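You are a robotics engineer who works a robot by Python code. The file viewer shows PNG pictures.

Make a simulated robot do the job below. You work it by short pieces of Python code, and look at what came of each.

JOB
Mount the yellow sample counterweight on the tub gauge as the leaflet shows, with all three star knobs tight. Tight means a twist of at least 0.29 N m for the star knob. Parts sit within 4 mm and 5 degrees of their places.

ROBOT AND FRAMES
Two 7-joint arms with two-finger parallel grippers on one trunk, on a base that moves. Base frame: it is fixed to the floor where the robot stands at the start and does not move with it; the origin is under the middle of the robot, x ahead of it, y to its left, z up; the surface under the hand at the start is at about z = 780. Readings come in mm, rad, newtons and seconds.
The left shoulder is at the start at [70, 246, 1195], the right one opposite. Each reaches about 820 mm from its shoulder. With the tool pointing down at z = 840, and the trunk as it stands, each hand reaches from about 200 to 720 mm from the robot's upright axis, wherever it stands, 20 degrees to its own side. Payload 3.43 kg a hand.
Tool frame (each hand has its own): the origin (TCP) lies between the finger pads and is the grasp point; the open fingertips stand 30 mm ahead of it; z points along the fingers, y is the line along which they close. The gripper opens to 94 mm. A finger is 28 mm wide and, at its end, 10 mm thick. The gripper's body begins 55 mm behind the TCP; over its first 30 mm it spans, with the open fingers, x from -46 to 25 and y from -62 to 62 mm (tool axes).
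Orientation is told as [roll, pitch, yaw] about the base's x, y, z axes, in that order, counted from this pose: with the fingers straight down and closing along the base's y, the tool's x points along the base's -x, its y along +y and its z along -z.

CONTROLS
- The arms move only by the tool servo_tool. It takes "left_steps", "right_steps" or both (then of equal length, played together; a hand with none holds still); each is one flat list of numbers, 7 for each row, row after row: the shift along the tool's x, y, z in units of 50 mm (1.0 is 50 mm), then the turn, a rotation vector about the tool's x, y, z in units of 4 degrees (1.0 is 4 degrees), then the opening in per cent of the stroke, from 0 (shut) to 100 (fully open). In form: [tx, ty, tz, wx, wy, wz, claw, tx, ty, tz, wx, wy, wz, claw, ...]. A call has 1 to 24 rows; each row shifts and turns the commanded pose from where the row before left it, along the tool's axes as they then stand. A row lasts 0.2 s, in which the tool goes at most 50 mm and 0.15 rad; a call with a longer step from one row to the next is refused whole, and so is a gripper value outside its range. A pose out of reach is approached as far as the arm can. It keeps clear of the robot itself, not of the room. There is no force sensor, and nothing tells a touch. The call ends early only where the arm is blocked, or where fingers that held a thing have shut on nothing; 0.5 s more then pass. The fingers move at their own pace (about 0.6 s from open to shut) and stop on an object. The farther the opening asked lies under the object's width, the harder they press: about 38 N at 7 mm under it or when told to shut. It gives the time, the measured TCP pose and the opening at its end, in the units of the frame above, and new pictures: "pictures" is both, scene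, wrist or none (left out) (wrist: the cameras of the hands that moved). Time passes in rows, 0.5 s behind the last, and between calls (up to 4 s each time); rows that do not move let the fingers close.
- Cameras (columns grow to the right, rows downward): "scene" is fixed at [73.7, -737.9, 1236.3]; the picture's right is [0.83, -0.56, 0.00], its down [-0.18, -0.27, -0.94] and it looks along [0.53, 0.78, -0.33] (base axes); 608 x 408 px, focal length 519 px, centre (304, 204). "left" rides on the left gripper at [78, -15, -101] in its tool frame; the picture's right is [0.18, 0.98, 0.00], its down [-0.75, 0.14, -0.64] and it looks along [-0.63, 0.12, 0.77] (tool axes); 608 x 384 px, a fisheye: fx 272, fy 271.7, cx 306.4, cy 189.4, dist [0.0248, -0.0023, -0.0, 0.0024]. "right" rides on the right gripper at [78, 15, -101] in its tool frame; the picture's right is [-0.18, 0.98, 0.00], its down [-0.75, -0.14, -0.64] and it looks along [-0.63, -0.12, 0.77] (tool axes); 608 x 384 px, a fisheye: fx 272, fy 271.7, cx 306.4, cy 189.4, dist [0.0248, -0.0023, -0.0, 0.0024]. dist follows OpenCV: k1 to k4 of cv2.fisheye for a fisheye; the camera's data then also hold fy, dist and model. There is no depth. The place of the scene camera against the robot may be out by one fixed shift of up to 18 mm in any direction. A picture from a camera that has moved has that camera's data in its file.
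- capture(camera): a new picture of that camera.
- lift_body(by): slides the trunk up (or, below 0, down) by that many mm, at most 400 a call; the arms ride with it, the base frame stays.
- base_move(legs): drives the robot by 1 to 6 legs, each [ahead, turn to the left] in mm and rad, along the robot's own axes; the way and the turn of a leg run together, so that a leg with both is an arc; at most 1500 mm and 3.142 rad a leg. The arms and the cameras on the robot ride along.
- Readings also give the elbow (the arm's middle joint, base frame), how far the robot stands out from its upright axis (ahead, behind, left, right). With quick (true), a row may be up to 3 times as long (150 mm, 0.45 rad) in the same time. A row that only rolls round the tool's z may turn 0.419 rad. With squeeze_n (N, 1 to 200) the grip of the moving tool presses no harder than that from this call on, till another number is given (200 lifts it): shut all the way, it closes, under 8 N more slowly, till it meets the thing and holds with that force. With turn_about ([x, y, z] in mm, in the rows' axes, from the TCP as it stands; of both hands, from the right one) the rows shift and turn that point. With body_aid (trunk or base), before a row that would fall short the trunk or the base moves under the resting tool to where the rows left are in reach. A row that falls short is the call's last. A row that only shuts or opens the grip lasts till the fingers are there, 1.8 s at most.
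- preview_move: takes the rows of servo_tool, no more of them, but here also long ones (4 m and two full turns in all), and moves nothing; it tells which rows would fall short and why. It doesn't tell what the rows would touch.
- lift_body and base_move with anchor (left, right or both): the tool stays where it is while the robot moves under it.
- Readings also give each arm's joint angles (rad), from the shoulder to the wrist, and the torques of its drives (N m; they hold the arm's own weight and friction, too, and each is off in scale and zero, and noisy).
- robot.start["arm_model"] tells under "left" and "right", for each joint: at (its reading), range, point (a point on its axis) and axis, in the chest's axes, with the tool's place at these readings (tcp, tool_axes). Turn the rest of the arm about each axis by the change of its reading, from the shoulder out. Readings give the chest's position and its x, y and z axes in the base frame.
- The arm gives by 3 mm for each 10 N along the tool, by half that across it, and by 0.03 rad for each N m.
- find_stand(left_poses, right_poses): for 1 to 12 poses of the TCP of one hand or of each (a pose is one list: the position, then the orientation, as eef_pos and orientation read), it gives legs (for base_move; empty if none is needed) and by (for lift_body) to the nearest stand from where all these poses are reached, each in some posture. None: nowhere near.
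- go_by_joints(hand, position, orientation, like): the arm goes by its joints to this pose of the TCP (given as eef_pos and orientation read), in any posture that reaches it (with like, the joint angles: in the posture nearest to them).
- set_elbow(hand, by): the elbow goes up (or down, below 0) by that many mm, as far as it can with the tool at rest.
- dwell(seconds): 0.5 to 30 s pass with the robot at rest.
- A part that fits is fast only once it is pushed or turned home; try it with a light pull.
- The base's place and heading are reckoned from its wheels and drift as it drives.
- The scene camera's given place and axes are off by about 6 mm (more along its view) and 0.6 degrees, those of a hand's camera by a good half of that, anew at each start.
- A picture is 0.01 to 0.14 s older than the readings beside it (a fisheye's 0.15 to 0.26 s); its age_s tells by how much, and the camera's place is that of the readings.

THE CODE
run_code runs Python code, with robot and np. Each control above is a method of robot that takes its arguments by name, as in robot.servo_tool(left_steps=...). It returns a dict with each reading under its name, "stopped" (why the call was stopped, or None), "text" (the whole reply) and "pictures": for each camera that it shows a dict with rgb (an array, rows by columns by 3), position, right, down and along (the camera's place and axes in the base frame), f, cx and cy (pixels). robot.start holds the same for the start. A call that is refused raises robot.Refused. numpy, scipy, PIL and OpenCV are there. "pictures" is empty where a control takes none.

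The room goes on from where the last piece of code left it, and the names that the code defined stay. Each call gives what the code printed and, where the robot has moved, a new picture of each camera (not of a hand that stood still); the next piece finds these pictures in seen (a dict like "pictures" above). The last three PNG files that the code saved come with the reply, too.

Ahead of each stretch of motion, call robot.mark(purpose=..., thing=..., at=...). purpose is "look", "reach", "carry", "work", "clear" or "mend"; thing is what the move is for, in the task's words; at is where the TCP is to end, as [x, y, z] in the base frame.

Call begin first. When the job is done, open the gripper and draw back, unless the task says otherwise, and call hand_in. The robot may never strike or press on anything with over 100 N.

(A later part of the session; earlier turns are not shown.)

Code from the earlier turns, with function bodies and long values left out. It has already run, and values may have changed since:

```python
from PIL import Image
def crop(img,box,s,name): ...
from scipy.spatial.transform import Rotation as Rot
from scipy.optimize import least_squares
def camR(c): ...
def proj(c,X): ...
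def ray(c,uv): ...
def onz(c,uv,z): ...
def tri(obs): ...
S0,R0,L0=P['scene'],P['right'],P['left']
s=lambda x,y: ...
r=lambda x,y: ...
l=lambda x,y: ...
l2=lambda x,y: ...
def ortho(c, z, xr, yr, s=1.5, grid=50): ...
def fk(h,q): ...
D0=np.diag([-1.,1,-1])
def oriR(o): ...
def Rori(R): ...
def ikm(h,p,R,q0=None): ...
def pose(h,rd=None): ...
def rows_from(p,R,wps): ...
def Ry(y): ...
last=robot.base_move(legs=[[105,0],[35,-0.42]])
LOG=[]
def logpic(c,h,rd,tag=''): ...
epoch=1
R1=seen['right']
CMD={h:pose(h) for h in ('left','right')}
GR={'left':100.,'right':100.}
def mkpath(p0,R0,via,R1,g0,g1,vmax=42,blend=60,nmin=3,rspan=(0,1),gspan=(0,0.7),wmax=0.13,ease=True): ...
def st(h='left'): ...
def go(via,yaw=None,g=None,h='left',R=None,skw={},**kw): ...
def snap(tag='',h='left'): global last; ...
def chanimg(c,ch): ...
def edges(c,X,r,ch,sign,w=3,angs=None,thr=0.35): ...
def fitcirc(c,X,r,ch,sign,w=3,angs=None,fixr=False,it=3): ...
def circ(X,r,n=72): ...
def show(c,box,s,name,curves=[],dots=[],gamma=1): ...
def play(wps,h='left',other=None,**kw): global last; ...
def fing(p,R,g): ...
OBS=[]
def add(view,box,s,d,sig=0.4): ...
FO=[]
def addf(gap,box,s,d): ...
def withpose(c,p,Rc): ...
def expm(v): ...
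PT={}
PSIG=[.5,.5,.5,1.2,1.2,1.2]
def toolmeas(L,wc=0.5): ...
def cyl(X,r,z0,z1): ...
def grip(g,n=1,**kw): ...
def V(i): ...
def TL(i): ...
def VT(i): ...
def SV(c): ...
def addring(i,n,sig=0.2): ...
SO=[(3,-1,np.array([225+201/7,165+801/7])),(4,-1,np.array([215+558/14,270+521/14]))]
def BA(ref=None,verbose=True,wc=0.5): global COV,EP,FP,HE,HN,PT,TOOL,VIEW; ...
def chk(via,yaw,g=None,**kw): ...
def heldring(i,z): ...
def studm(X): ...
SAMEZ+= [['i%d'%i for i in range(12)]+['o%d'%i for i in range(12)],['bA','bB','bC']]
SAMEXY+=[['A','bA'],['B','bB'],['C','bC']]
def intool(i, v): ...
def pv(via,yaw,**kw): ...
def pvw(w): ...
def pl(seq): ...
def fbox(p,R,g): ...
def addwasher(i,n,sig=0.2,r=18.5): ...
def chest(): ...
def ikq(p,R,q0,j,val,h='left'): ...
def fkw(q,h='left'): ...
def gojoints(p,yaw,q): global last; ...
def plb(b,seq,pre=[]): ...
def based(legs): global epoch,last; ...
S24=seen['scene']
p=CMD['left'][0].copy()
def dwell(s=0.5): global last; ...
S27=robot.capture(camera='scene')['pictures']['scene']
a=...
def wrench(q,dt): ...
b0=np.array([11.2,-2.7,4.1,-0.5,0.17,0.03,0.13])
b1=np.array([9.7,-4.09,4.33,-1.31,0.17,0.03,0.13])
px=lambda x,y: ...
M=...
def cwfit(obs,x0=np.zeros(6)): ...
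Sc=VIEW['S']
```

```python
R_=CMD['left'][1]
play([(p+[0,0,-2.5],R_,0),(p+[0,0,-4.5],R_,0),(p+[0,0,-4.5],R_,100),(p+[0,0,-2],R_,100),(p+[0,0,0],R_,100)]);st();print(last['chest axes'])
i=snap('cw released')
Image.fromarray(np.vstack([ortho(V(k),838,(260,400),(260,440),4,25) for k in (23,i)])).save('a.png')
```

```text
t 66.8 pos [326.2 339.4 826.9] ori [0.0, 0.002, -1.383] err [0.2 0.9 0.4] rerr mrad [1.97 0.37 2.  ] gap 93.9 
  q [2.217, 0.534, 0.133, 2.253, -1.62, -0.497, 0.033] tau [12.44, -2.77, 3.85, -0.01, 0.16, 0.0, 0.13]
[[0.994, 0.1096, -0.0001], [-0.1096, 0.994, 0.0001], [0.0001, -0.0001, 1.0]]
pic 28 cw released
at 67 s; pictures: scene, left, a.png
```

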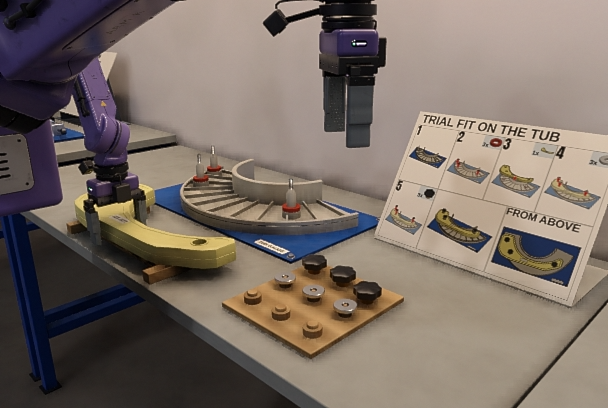

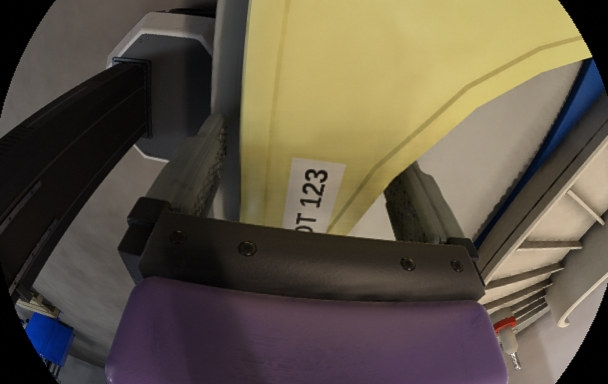

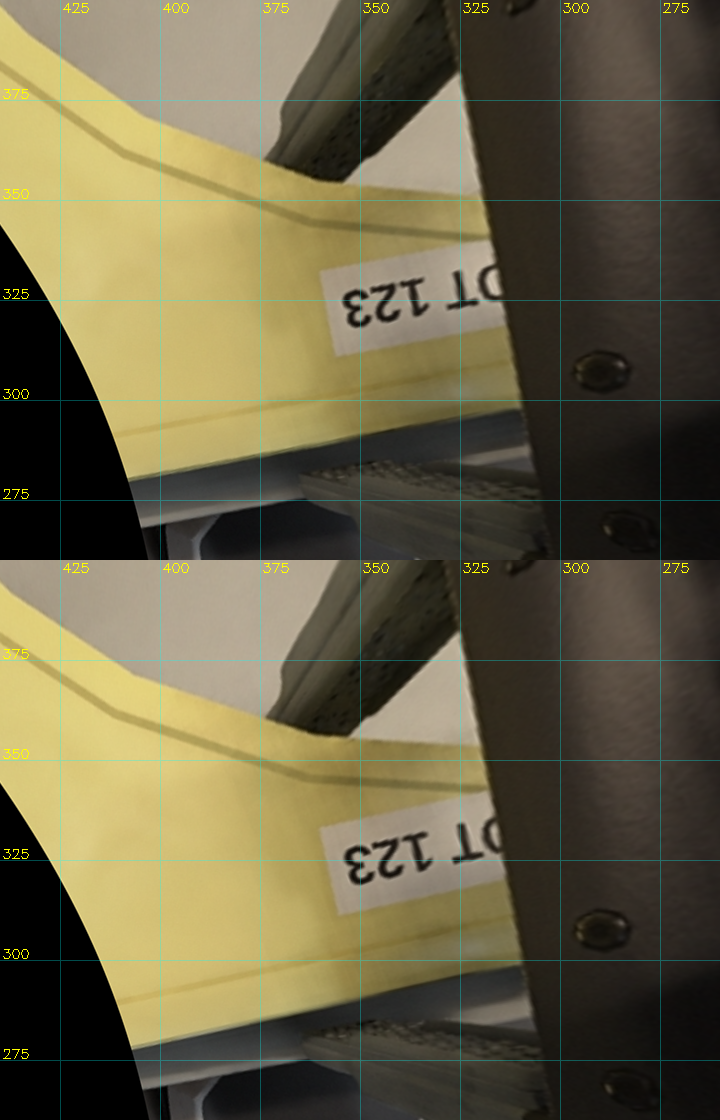

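```python
def tob(b,s):
    cp,cR=chest();Rb=Rot.from_euler('z',b[2]).as_matrix()
    return (cR@Rb.T@(np.array(s[:3],float)-[b[0],b[1],0])+[cp[0],cp[1],0],cR@Rb.T@Ry(s[3]),100)
def pv2(wl,wr):
    r=robot.preview_move(left_steps=rows_from(*CMD['left'],wl),right_steps=rows_from(*CMD['right'],wr));return r['text'].replace('; with body_aid the robot looks for a place from which the rows are in reach','')
st('right')
for h in (0.45,0.55,0.65):
    b=(17,40,h);b2=(17+215*np.cos(h),40+215*np.sin(h),h)
    yl=-1.48;yr=2.3
    Ls=[(b,[326,339,826,yl])]*4+[(b,[350,339,938,yl]),(b2,[599,432,938,yl]),(b2,[599,432,860,yl]),(b2,[599,432,950,yl])]
    Rs=[(b,[520,20,1060,0.7]),(b,[450,80,980,1.6]),(b,[393,125,900,yr]),(b,[393,125,830,yr]),(b,[417,125,942,yr]),(b2,[659,216,942,yr]),(b2,[659,216,864,yr]),(b2,[659,216,954,yr])]
    print(h,pv2([tob(*x) for x in Ls],[tob(*x) for x in Rs]))
```

```text
t 66.8 pos [ 488.9 -229.6 1118.7] ori [-0.004, -0.001, -0.385] err [ 0.1 -0.4 -2. ] rerr mrad [-0.75 -1.85 -0.  ] gap 93.9 
  q [2.635, 1.134, 0.691, 1.979, 1.372, 1.88, -2.592] tau [10.76, -6.74, 7.45, -2.68, -0.09, -0.15, 0.05]
0.45 right hand would fall short: row 2, 3, 4, 5, 6, 7, 8 (row 2: joint 7 at its end (1 is at the shoulder); short by 115.0 mm and 0.855 rad; another posture of the arm reaches the last pose)
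0.55 right hand would fall short: row 2, 3, 4, 5, 6, 7, 8 (row 2: joint 7 at its end (1 is at the shoulder); short by 111.0 mm and 0.82 rad; another posture of the arm reaches the last pose)
0.65 right hand would fall short: row 2, 3, 4, 5, 6, 7, 8 (row 2: joint 1, 7 at its end (1 is at the shoulder); short by 104.0 mm and 0.768 rad; another posture of the arm reaches the last pose)
at 67 s; pictures: scene
```

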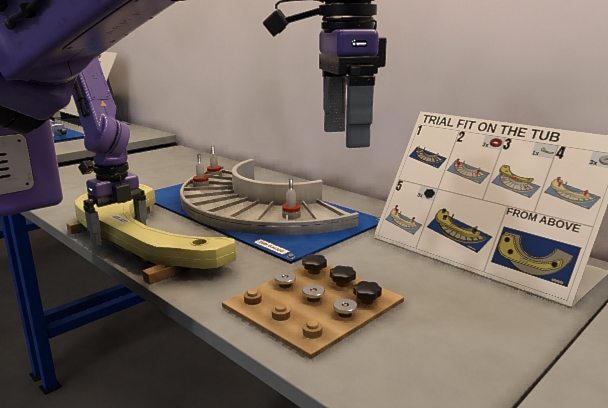

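```python
for h in (0.45,0.55,0.65):
  for dx in (25,60):
    b=(17,40,h);f_=215-(dx-25);b2=(17+f_*np.cos(h),40+f_*np.sin(h),h)
    yl=-1.48;yr=-0.84
    Ls=[(b,[326,339,826,yl])]*4+[(b,[326+dx,339,938,yl]),(b2,[599,432,938,yl]),(b2,[599,432,860,yl]),(b2,[599,432,950,yl])]
    Rs=[(b,[520,20,1040,-0.2]),(b,[450,80,960,-0.6]),(b,[393,125,890,yr]),(b,[393,125,830,yr]),(b,[393+dx,125,942,yr]),(b2,[659,216,942,yr]),(b2,[659,216,864,yr]),(b2,[659,216,954,yr])]
    print(h,dx,pv2([tob(*x) for x in Ls],[tob(*x) for x in Rs]))
```

```text
0.45 25 every row is in reach
0.45 60 every row is in reach
0.55 25 every row is in reach
0.55 60 every row is in reach
0.65 25 every row is in reach
0.65 60 every row is in reach
at 67 s; pictures: scene
```

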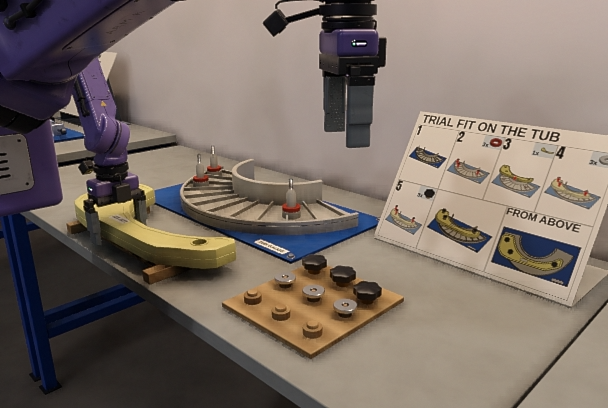

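```python
R2=robot.capture(camera='right')['pictures']['right'];RL=[dict(c=R0,p=pose('right',robot.start)[0],R=pose('right',robot.start)[1]),dict(c=R2,p=pose('right')[0],R=pose('right')[1])]
robot.mark(purpose='reach',thing='yellow sample counterweight',at=[393,125,832])
last=robot.base_move(legs=[[0,0.375]],anchor='left');epoch+=1
for h in CMD: CMD[h]=pose(h)
print(last['stopped'],last['robot x, y, heading'],last['chest position']);st();st('right')
i=snap('after turn')
w=mkpath(*CMD['right'],[[460,75,1010],[410,112,950]],Ry(-0.84),100,100,vmax=45,wmax=0.148)
print(len(w),robot.preview_move(right_steps=rows_from(*CMD['right'],w))['text'])
play(w,'right');st('right')
def rsnap():
    c=robot.capture(camera='right')['pictures']['right'];RL.append(dict(c=c,p=pose('right')[0],R=pose('right')[1],gap=last['right_finger_gap']));print('R',len(RL)-1);return c
R3=rsnap()
```

```text
None [17.6, 37.3, 0.479] [17.9, 42.1, 1194.8]
t 70.8 pos [328.9 337.5 827.2] ori [-0.003, 0.0, -1.392] err [0. 0. 0.] rerr mrad [0. 0. 0.] gap 93.9 
  q [1.995, 0.251, 0.539, 1.927, -1.176, -0.702, -0.356] tau [14.79, -0.43, 5.83, -1.61, 0.18, 0.0, 0.19]
t 70.8 pos [ 555.5  -39.4 1119.1] ori [-0.006, 0.002, -0.014] err [0. 0. 0.] rerr mrad [0. 0. 0.] gap 93.9 
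  q [2.637, 1.131, 0.689, 1.977, 1.375, 1.88, -2.597] tau [10.99, -7.17, 7.29, -2.98, -0.07, -0.06, 0.0]
pic 29 after turn
9 every row is in reach
t 73.2 pos [409.9 111.5 951.3] ori [0.002, -0.006, -0.841] err [-0.1 -0.5  1.3] rerr mrad [-3.14 -5.49 -0.99] gap 93.9 
  q [2.039, 0.665, 0.939, 2.194, 1.328, 1.302, -0.805] tau [12.19, 0.44, 6.41, -0.91, -0.22, -0.27, 0.05]
R 2
at 73 s; pictures: scene, right
```

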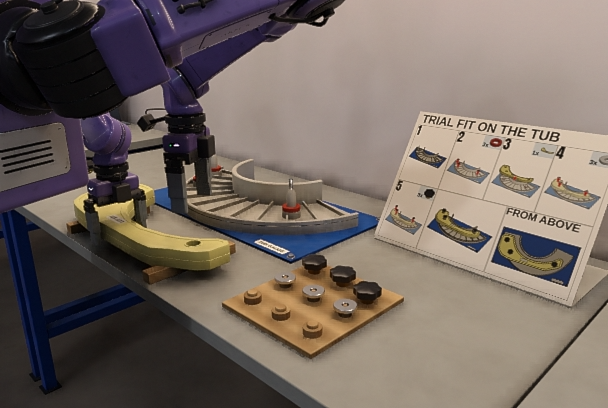

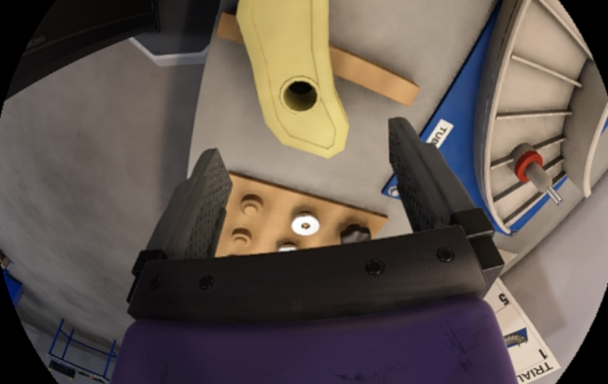

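```python
S30=seen['scene']
M.update({k:PT[k].copy() for k in ('hA','hB','hC','cw1','cw2','cw3','cw4','cw5')})
def addlog(c,p,R,ep,gap,tag):
    LOG.append(dict(c=c,h='right',p=np.array(p,float),R=R,gap=gap,tag=tag,epoch=ep,q=None));return len(LOG)-1
iR0=addlog(R0,RL[0]['p'],RL[0]['R'],0,93.9,'R0');iR1=addlog(R1,[469.7,-273.1,1138.5],oriR([0.001,0.001,-0.411]),1,93.9,'R1')
iR2=addlog(R2,RL[1]['p'],RL[1]['R'],2,93.9,'R2');iR3=addlog(R3,RL[2]['p'],RL[2]['R'],3,93.9,'R3');print(iR0,iR1,iR2,iR3)
OBS[:]=[({'R0':iR0,'R1':iR1}.get(o[0],o[0]),)+o[1:] for o in OBS]
FIX={'S':S0}
show(R3,(190,0,470,260),5,'a.png')
show(R3,(468,0,608,250),5,'b.png',curves=[[PT[k]] for k in ('A','o3','i3','o2','i2','o4','i4','rim','wall')])
show(LOG[29]['c'],(228,0,608,384),3.5,'c.png')
```

```text
30 31 32 33
at 73 s; pictures: a.png, b.png, c.png
```

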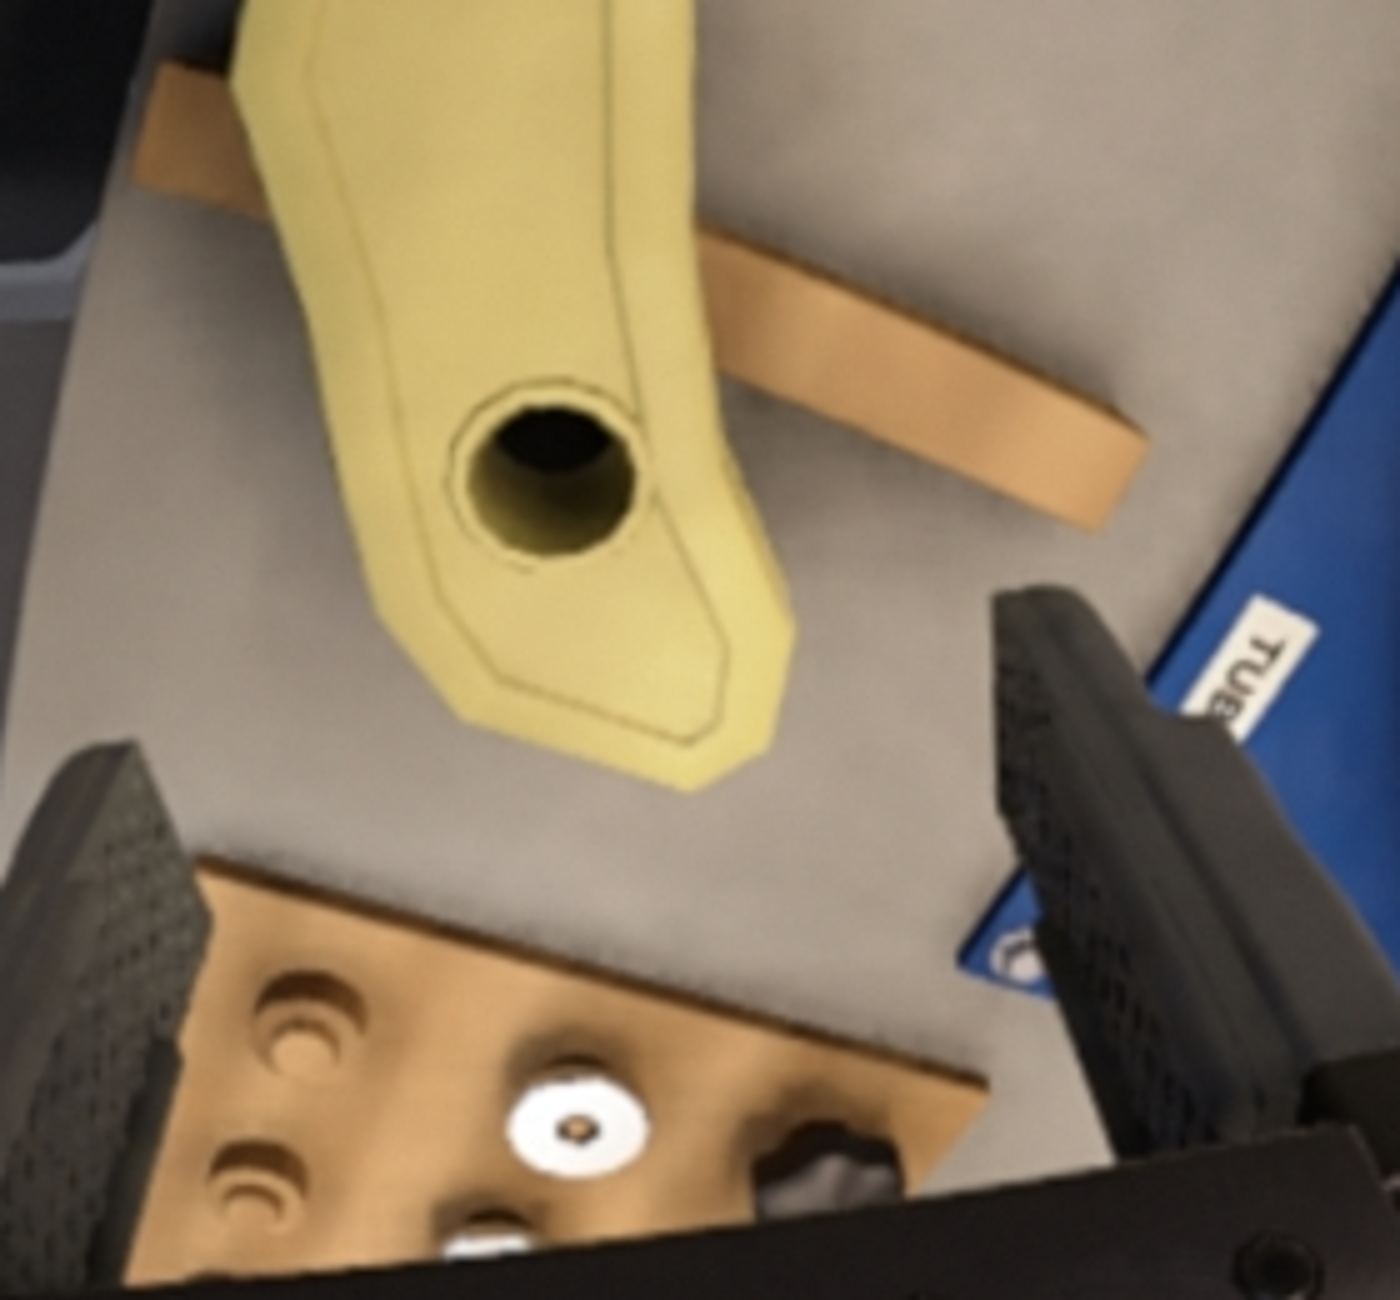

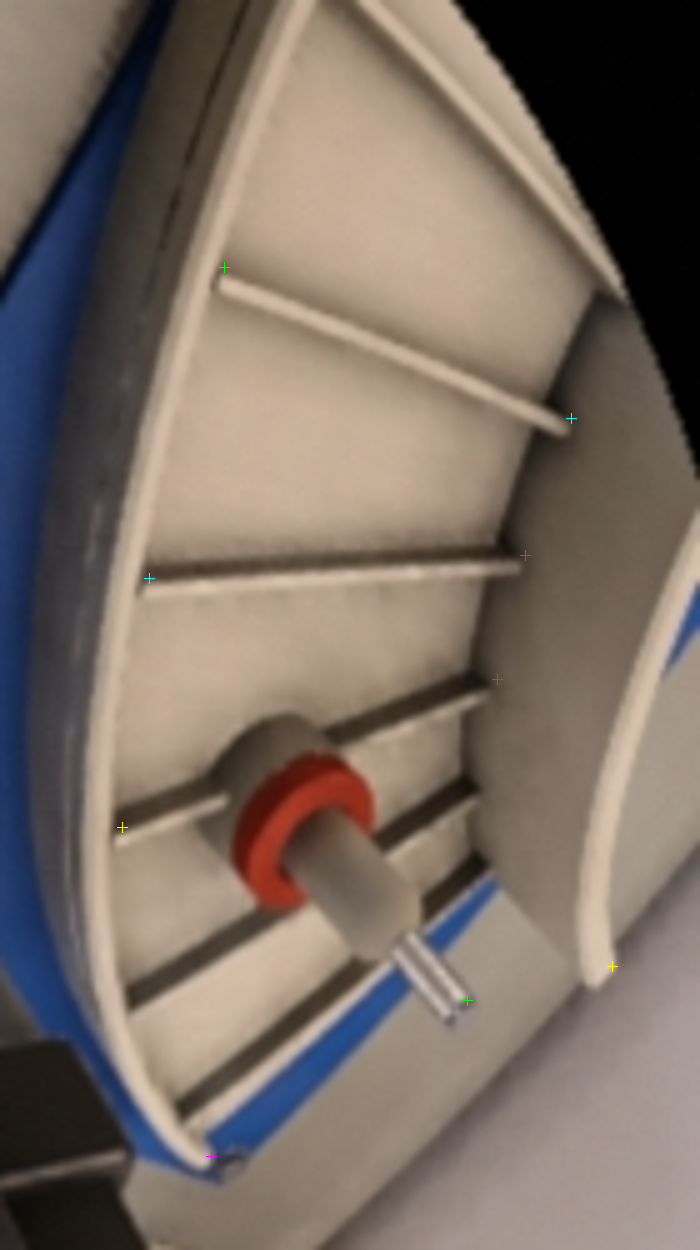

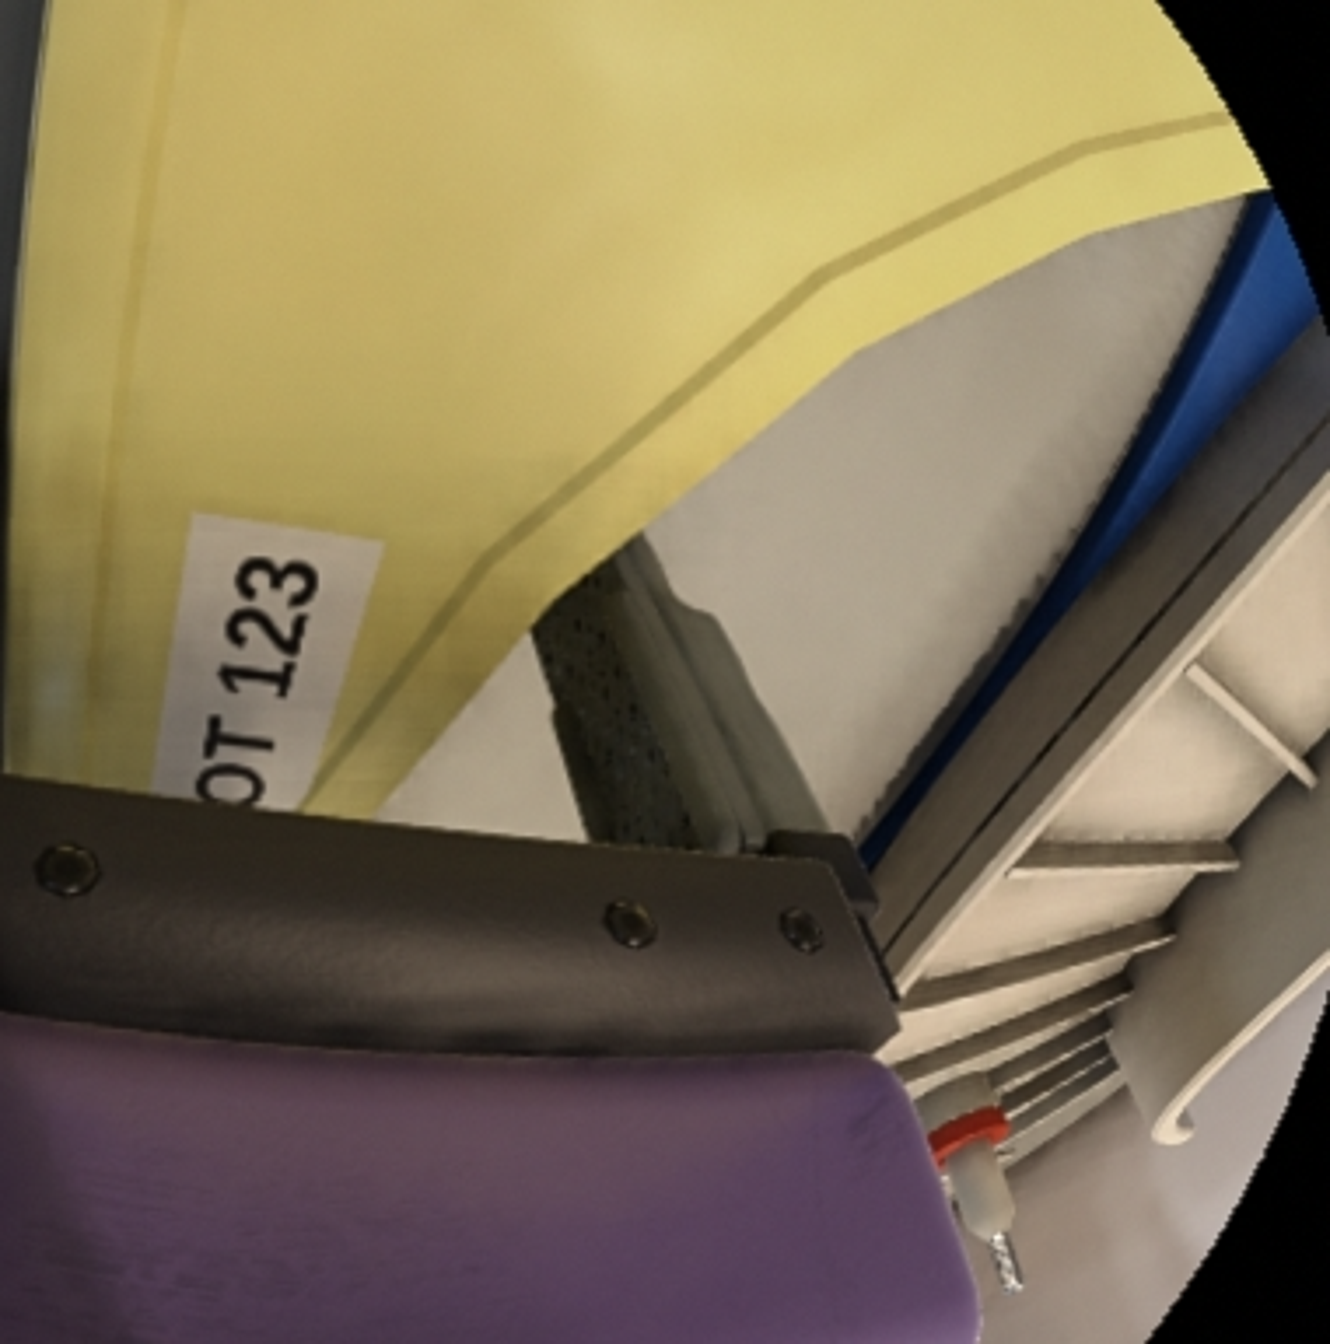

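```python
def addo(i,z,x1,y1,s,d,sig):
    for n,(u,v) in d.items():
        X=np.array([x1-v/s,y1-u/s,z]);add(i,(0,0),1,{n:proj(V(i),X)[0]},sig);PT.setdefault(n,X)
addo(22,838,500,500,3.5,dict(L1=(507,663),L2=(492,587),pv1=(483,545),pv2=(320,483),pv3=(205,402),cw3=(16,122)),0.6)
addo(23,838,400,440,4,dict(L1=(335,356),L2=(320,271),pv1=(315,222),pv2=(128,153)),1.0)
addo(21,838,500,640,3,dict(pv2=(701,414),pv3=(602,344)),0.8)
SAMEZ.append(['L1','L2','hA']);SAMEZ.append(['pv1','pv2','pv3'])
add(33,(190,0),5,dict(bt1=(1100,534),bt2=(1151,439),lc=(1258,593),ld=(1320,627),t4=(991,1093),w1=(578,1129,.3)),0.45)
add(33,(468,0),5,dict(A=(459,1013),o4=(221,283),i4=(567,431),o3=(142,592),i3=(520,569),o2=(114,841),i2=(490,696),wall=(599,984,.8)),0.5)
add(29,(228,0),3.5,dict(A=(1012,1288),o6=(1191,670),i6=(1314,784),o5=(1008,873),i5=(1240,866)),0.6)
FOS={'left':FO,'right':[(np.array([14*sx,93.9/2*sy,30.]),np.array([190,0])+np.array(v)/5) for (sx,sy),v in {(1,-1):(134,738),(-1,-1):(214,916),(1,1):(993,595),(-1,1):(997,805)}.items()]}
HES={'left':HE};HNS={}
def toolmeas(L,wc=0.5):
    tn,Rn=HNS[L['h']];Rc=Rot.from_matrix(camR(L['c']).T@Rn.T).as_matrix()
    R=Rot.from_matrix([Rc,L['R']]).mean([wc,1-wc]).as_matrix()
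    return wc*(L['c']['position']-Rc@tn)+(1-wc)*L['p'],R
def V(i):
    if i in VIEW: return VIEW[i]
    p,R=toolmeas(LOG[i]);H=HES[LOG[i]['h']];return withpose(LOG[i]['c'],p+R@H[0],(R@H[1]).T)
def VT(i):
    H=HES[LOG[i]['h']];return withpose(LOG[i]['c'],D0@H[0],(D0@H[1]).T)
def BA(ref=None,verbose=True,wc=0.5):
    global HE,VIEW,TOOL,EP,PT,COV,FP
    ref=epoch if ref is None else ref
    for h in ('left','right'):
        LL=[L for L in LOG if L['h']==h]
        HNS[h]=(np.mean([L['R'].T@(L['c']['position']-L['p']) for L in LL],0),Rot.from_matrix([L['R'].T@camR(L['c']).T for L in LL]).mean().as_matrix());HES.setdefault(h,HNS[h])
    from collections import Counter
    cnt=Counter(o[1] for o in OBS);names=[n for n in cnt if cnt[n]>1 or any(n in g for g in SAMEZ+SAMEXY)]
    obs=[o for o in OBS if o[1] in names];views=sorted(set(o[0] for o in obs),key=lambda v:-1 if v=='S' else v)
    eps=sorted({LOG[v]['epoch'] for v in views if v not in FIX}-{ref})
    meas={v:toolmeas(LOG[v],wc) for v in views if v not in FIX};ih={'left':0,'right':9}
    iv={v:15+6*i for i,v in enumerate(views)};k=15+6*len(views)
    ie={e:k+3*i for i,e in enumerate(eps)};k+=3*len(eps)
    ip={n:k+3*i for i,n in enumerate(names)};N=k+3*len(names)
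    x0=np.zeros(N)
    for h,k in ih.items(): x0[k:k+6]=np.r_[HES[h][0]-HNS[h][0],1000*Rot.from_matrix(HES[h][1]@HNS[h][1].T).as_rotvec()]
    x0[iv['S']:iv['S']+6]=np.r_[VIEW['S']['position']-S0['position'],1000*Rot.from_matrix(camR(VIEW['S']).T@camR(S0)).as_rotvec()]
    for e in eps: x0[ie[e]:ie[e]+3]=EP.get(e,0)
    for n in names:
        oo=[(V(o[0]),o[2]) for o in obs if o[1]==n]
        x0[ip[n]:ip[n]+3]=PT[n] if n in PT else (tri(oo)[0] if len(oo)>1 else onz(*oo[0],810)[0])
    byv={v:[o for o in obs if o[0]==v] for v in views}
    idx={v:np.array([ip[o[1]] for o in byv[v]])[:,None]+np.arange(3) for v in views}
    UV={v:np.array([o[2] for o in byv[v]]) for v in views};SG={v:np.array([o[3] for o in byv[v]])[:,None] for v in views}
    FX={h:np.array([f[0] for f in FOS[h]]) for h in ih};FU={h:np.array([f[1] for f in FOS[h]]) for h in ih}
    def state(x):
        H={h:(HNS[h][0]+x[k:k+3],expm(x[k+3:k+6]/1000)@HNS[h][1]) for h,k in ih.items()};Vv={};T={}
        ds=np.array([x[iv[v]:iv[v]+6] for v in views]);Es=expm(ds[:,3:]/1000)
        Res={e:expm([0,0,x[ie[e]+2]/1000]) for e in eps}
        for v,d,E in zip(views,ds,Es):
            if v in FIX: Vv[v]=withpose(FIX[v],FIX[v]['position']+d[:3],(E@camR(FIX[v]).T).T)
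            else:
                p,R=meas[v];p=p+d[:3];R=E@R;e=LOG[v]['epoch'];th,Rh=H[LOG[v]['h']]
                if e!=ref:
                    q=x[ie[e]:ie[e]+3];p=Res[e]@p+[q[0],q[1],0];R=Res[e]@R
                T[v]=(p,R);Vv[v]=withpose(LOG[v]['c'],p+R@th,(R@Rh).T)
        return H,Vv,T
    def f(x):
        H,Vv,T=state(x);r=[]
        for v in views: r.append(((proj(Vv[v],x[idx[v]])-UV[v])/SG[v]).ravel())
        for h,k in ih.items():
            r.append(((proj(withpose(L0,H[h][0],H[h][1].T),FX[h]+np.sign(FX[h])*[x[6],x[7],0])-FU[h])/[0.5,1.2]).ravel())
            r+=[x[k:k+3]/2.5,x[k+3:k+6]/6]
        for v,sg,uv in SO:
            p,R=T[v];r.append((proj(Vv['S'],p+R@[0,sg*(LOG[v]['gap']/2+10+x[8]),30])[0]-uv)/0.3)
        r.append(x[6:9]/[1,0.7,0.7])
        for v in views: r.append(x[iv[v]:iv[v]+6]/([15,15,12,10,10,25] if v=='S' else PSIG))
        for e in eps: r.append(x[ie[e]:ie[e]+3]/[15,15,30])
        for g in SAMEZ:
            z=np.array([x[ip[n]+2] for n in g if n in ip])
            if len(z)>1:r.append((z-z.mean())/0.15)
        for a,b in SAMEXY:
            if a in ip and b in ip: r.append((x[ip[a]:ip[a]+2]-x[ip[b]:ip[b]+2])/0.1)
        return np.concatenate(r)
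    x=x0
    for it in range(7):
        r=f(x);w=(1+(r/2.5)**2)**-0.5 if it>1 else np.ones(len(r))
        if it in (0,2): J=np.array([(f(x+1e-3*e)-r)/1e-3 for e in np.eye(N)]).T
        Jw=J*w[:,None];H=Jw.T@Jw+1e-6*np.eye(N);x=x-np.linalg.solve(H,Jw.T@(r*w))
    r=f(x);Hs,VIEW,TOOL=state(x);HES.update(Hs);HE=HES['left'];sd=np.sqrt(np.diag(np.linalg.inv(H)));FP=x[6:9]
    PT.update({n:x[ip[n]:ip[n]+3].copy() for n in names});EP={e:x[ie[e]:ie[e]+3] for e in eps}
    COV={n:sd[ip[n]:ip[n]+3] for n in names}
    print('chi2',round((r**2).sum(),1),'n',len(r)-N,'HE',HE[0],x[3:9],'R',HES['right'][0],x[12:15],'EP',EP)
    for v in views:
        e=proj(VIEW[v],x[idx[v]])-UV[v];bad=[(b[1],a.round(1).tolist()) for a,b in zip(e,byv[v]) if np.linalg.norm(a)>3.2*b[3]]
        if verbose is True or v in views[-3:] or bad: print(v,x[iv[v]:iv[v]+6],'rms',round(np.sqrt((e**2).mean()),2),bad)
    for n in (names if verbose is True else verbose or []): print(n,PT[n],COV[n])
CWN=['hA','hB','hC','cw1','cw2','cw3','cw4','cw5','L1','L2','pv1','pv2','pv3']
BA(verbose=['A','B','C']+CWN)
M={k:PT[k].copy() for k in CWN}
def cwfit(obs,x0=np.zeros(6),prior=None):
    def f(x):
        r=np.concatenate([(proj(c,cwp(x,M[n]))[0]-uv)/sg for c,n,uv,sg in obs])
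        return r if prior is None else np.r_[r,(x-prior[0])/prior[1]]
    o=least_squares(f,x0);print(o.x,np.sqrt(np.diag(np.linalg.pinv(o.jac.T@o.jac))),'res',o.fun.round(1));return o.x
def cwp(x,X):
    c0=np.array([326,339,820.]);return c0+x[:3]+(np.array(X)-c0)@expm(x[3:]/1000).T
def mk(c,box,s,d,sg): return [(c,n,np.array(box)+np.array(v)/s,sg) for n,v in d.items()]
ob=mk(V(33),(190,0),5,dict(hA=(551,481),cw2=(691,795),cw1=(770,750)),0.7)+mk(V(29),(228,0),3.5,dict(L1=(193,513),L2=(384,542),pv1=(488,563),pv2=(820,275),pv3=(1085,148)),1.5)
xc=cwfit(ob,prior=(np.zeros(6),[50,50,.3,1,1,100]))
Image.fromarray(ortho(V(33),838,(290,490),(40,220),4,25)).save('a.png')
Image.fromarray(ortho(V(29),838,(260,400),(260,440),4,25)).save('b.png')
print(TL(29)[0],TL(33)[0])
```

```text
chi2 291.6 n 409 HE [  78.4   -16.7  -104.16] [-0.46  8.44  0.03 -0.34  0.56  0.53] R [ 78.64  15.56 -98.36] [-3.36  2.99 -0.2 ] EP {0: array([ -1.65,  -0.32, -11.91]), 1: array([ -2.21,   1.15, -18.2 ]), 2: array([ 1.17,  0.33, -5.37])}
0 [ 0.3  -0.17  0.91  0.23 -0.92  0.16] rms 0.44 [('i9', [-0.2, 2.0])]
30 [-0.3   0.16 -0.05  0.16  0.65  0.58] rms 0.43 []
31 [-0.01 -0.04  0.15  0.1  -0.16 -0.42] rms 0.47 []
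33 [-0.12 -0.45  0.32 -0.46 -0.13 -0.3 ] rms 0.3 []
A [682.76 197.43 896.12] [0.72 0.72 0.57]
B [613.58 546.87 896.13] [1.15 0.62 0.58]
C [690.73 621.95 896.08] [1.34 0.73 0.59]
hA [408.91 107.13 838.77] [0.73 1.05 0.82]
hB [339.45 455.4  838.77] [1.01 0.99 0.82]
hC [416.78 530.92 838.79] [1.12 0.81 0.82]
cw1 [468.88  82.43 837.93] [0.75 0.78 0.69]
cw2 [462.69  67.31 837.93] [0.81 0.83 0.7 ]
cw3 [468.88 492.5  837.95] [1.15 0.82 0.7 ]
cw4 [447.75 577.27 837.94] [1.36 0.97 0.71]
cw5 [423.25 587.48 837.94] [1.36 1.   0.71]
L1 [313.99 354.44 838.75] [1.08 1.22 0.84]
L2 [335.4  358.36 838.75] [1.08 1.16 0.84]
pv1 [347.15 360.58 839.43] [1.1  1.36 1.24]
pv2 [364.78 406.6  839.41] [1.12 1.12 1.24]
pv3 [388.05 439.19 839.42] [1.17 1.04 1.24]
[-4.85  4.54  0.2  -0.35 -0.18  3.44] [0.28 0.27 0.27 0.96 0.99 1.49] res [ 0.5 -0.7  0.8 -0.7 -0.7 -0.4  0.7 -0.3  0.2 -0.1 -0.7 -0.4 -1.   1.6 -0.1  0.3 -0.1  0.1  0.7 -0.3 -0.2  0. ]
[328.16 338.39 827.02] [409.06 111.21 951.38]
at 73 s; pictures: a.png, b.png
```

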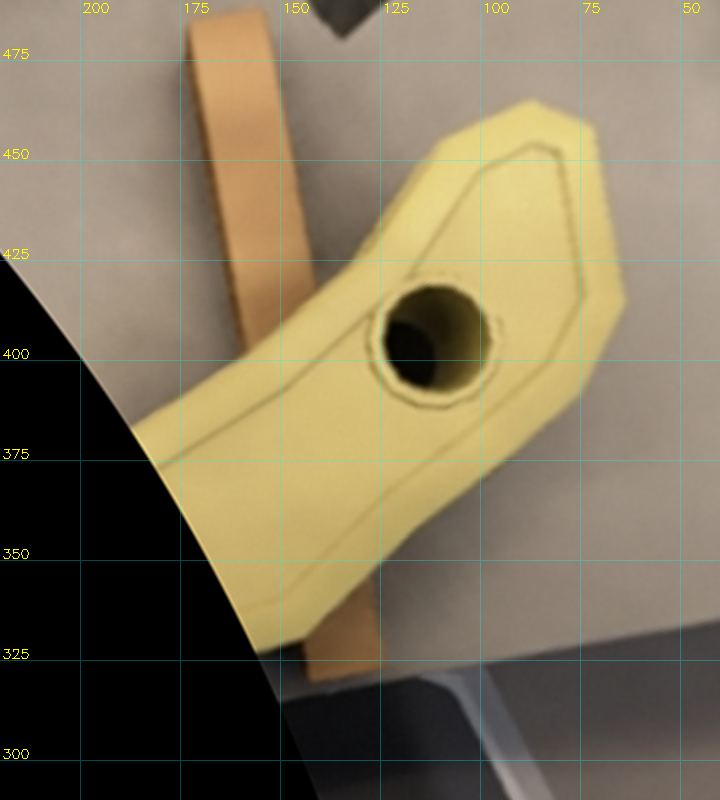

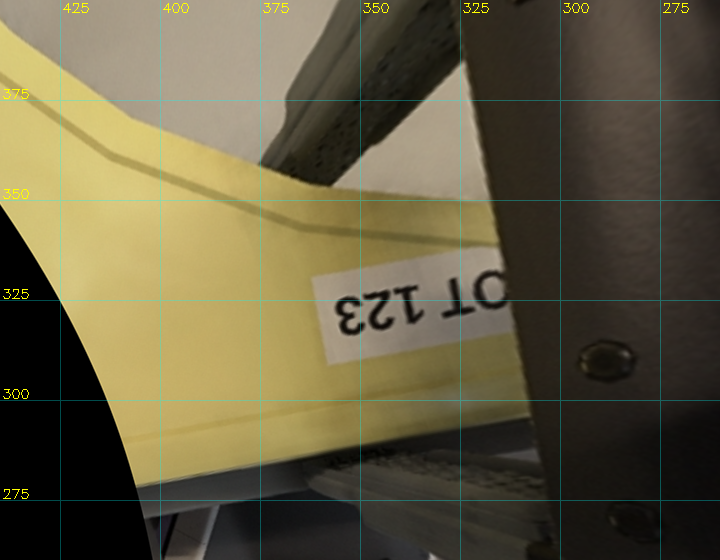

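```python
dl=np.array([321.3,343.5,827])-TL(29)[0];dr=np.array([390.3,124.5,829.5])-TL(33)[0]
pr=CMD['right'][0]+dr
RlT=Ry(-1.5)@TL(29)[1].T@CMD['left'][1];RrT=Ry(-0.87)@TL(33)[1].T@CMD['right'][1]
wr=mkpath(*CMD['right'],[pr+[0,0,65],pr],RrT,100,100,vmax=30,blend=25,rspan=(0,.6))
wl=mkpath(*CMD['left'],[CMD['left'][0]+dl],RlT,100,100,nmin=len(wr))
print(len(wl),len(wr),pv2(wl,wr))
play(wl,other=wr);st();st('right')
il=snap('two down');ir=snap('two down','right');print(TL(il)[0],Rori(TL(il)[1]),TL(ir)[0],Rori(TL(ir)[1]))
def ortool(i,z,name):
    im=ortho(VT(i),z-TL(i)[0][2],(-80,45),(-70,70),5,10);return im
Image.fromarray(np.hstack([ortool(il,838,0),ortool(ir,838,0)])).save('a.png')
```

```text
7 7 every row is in reach
t 75.1 pos [320.4 342.8 828.2] ori [0.001, 0.0, -1.497] err [-1.64  0.19  1.02] rerr mrad [ 0.49 -0.77  4.28] gap 93.9 
  q [1.998, 0.279, 0.534, 1.948, -1.206, -0.705, -0.452] tau [14.41, -0.71, 5.74, -1.93, 0.25, 0.04, 0.08]
t 75.1 pos [390.9 124.3 831.4] ori [0.009, 0.0, -0.869] err [-0.34 -0.99  3.28] rerr mrad [  2.34 -11.98   0.44] gap 93.8 
  q [1.749, 0.496, 0.852, 2.049, 1.101, 1.094, -0.534] tau [11.56, 0.55, 4.68, 0.43, -0.2, -0.57, 0.01]
pic 34 two down
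pic 35 two down
[320.13 342.71 827.93] [-0.   0.  -1.5] [390.8  124.63 831.18] [ 0.01  0.   -0.87]
at 75 s; pictures: scene, right, left, a.png
```

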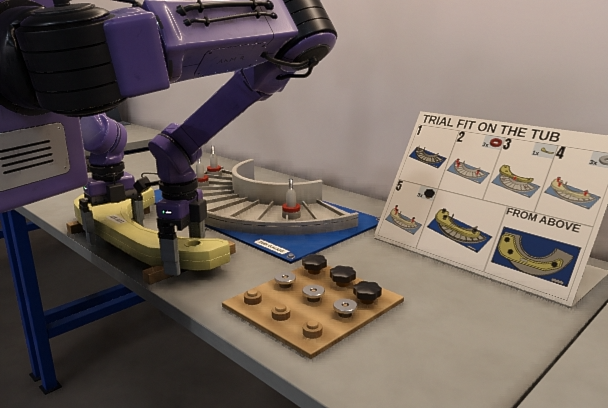

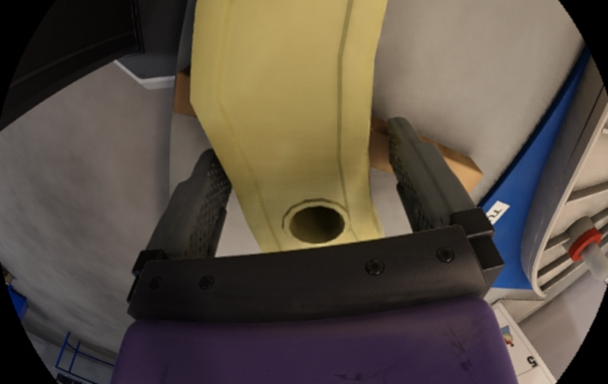

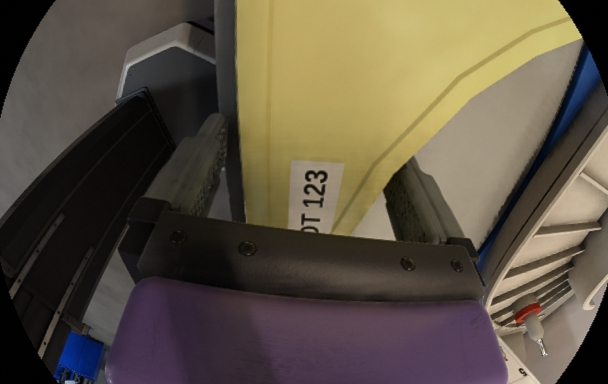

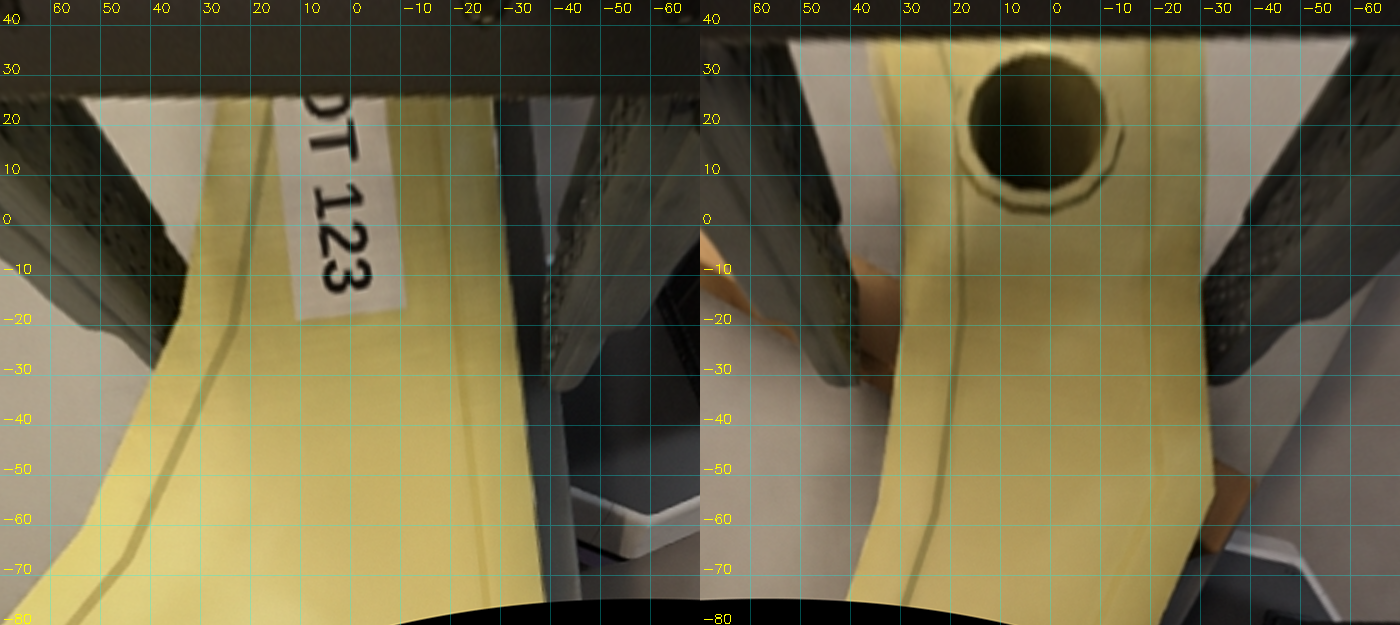

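```python
pl_=CMD['left'][0]+[0.7,1.5,-0.5];pr=CMD['right'][0]+[0,0,6.5]
play([(pl_,RlT,100),(pl_,RlT,92),(pl_,RlT,0)],other=[(pr,RrT,100),(pr,RrT,88),(pr,RrT,0)]);st();st('right')
il=snap('two gripped');ir=snap('two gripped','right')
def both(via,dyaw=0,c0=None,rot=None,**kw):
    # rigid move of both tools: via are shifts of the point c0; rot is a rotation vector about it
    (a,Ra),(b,Rb_)=CMD['left'],CMD['right'];c0=(a+b)/2 if c0 is None else np.array(c0)
    rv=np.array([0,0,dyaw]) if rot is None else np.array(rot)
    w=mkpath(np.zeros(3),np.eye(3),via,expm(rv),0,0,**kw)
    return [(c0+d+Q@(a-c0),Q@Ra,GR['left']) for d,Q,_ in w],[(c0+d+Q@(b-c0),Q@Rb_,GR['right']) for d,Q,_ in w]
assert 60<last['left_finger_gap']<78 and 55<last['right_finger_gap']<72
robot.mark(purpose='carry',thing='yellow sample counterweight',at=[600,431,862])
wl,wr=both([[0,0,22]],vmax=8)
play(wl,other=wr);st();st('right');print(last['chest axes'])
il=snap('two lifted');ir=snap('two lifted','right')
Image.fromarray(np.vstack([np.hstack([ortho(VT(k),838-TL(k0)[0][2],(-80,45),(-70,70),5,10) for k,k0 in pr_]) for pr_ in (((36,36),(37,37)),((38,36),(39,37)))])).save('a.png')
```

```text
t 76.7 pos [321.3 343.9 826.3] ori [-0.001, 0.0, -1.496] err [-1.44 -0.21 -0.38] rerr mrad [0.34 1.23 5.28] gap 71.3 
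  q [1.995, 0.281, 0.531, 1.944, -1.206, -0.703, -0.456] tau [15.82, 0.6, 5.69, -2.63, 0.27, -0.51, -0.11]
t 76.7 pos [390.2 123.9 833.3] ori [0.0, 0.007, -0.871] err [-1.04 -1.39 -1.32] rerr mrad [ 1.88 -0.59 -1.54] gap 68.4 
  q [1.756, 0.504, 0.855, 2.053, 1.124, 1.098, -0.553] tau [15.0, 0.98, 7.49, 0.36, -0.69, -0.49, 0.3]
pic 36 two gripped
pic 37 two gripped
t 78.3 pos [322.3 347.1 836.8] ori [-0.013, -0.019, -1.503] err [ -0.44   2.99 -11.88] rerr mrad [-19.43  11.89  -1.85] gap 71.3 
  q [2.023, 0.307, 0.543, 1.963, -1.157, -0.728, -0.499] tau [27.45, 1.45, 13.09, -4.41, -0.03, -0.2, 0.11]
t 78.3 pos [392.5 127.  856.3] ori [-0.041, 0.006, -0.874] err [ 1.26  1.71 -0.32] rerr mrad [-25.27  30.14  -4.29] gap 67.8 
  q [1.805, 0.517, 0.883, 2.068, 1.211, 1.15, -0.62] tau [14.45, 0.61, 7.81, 0.59, -0.93, -0.82, 0.03]
[[0.8871, 0.4615, -0.0037], [-0.4616, 0.8871, -0.0011], [0.0028, 0.0027, 1.0]]
pic 38 two lifted
pic 39 two lifted
at 78 s; pictures: scene, right, left, a.png
```

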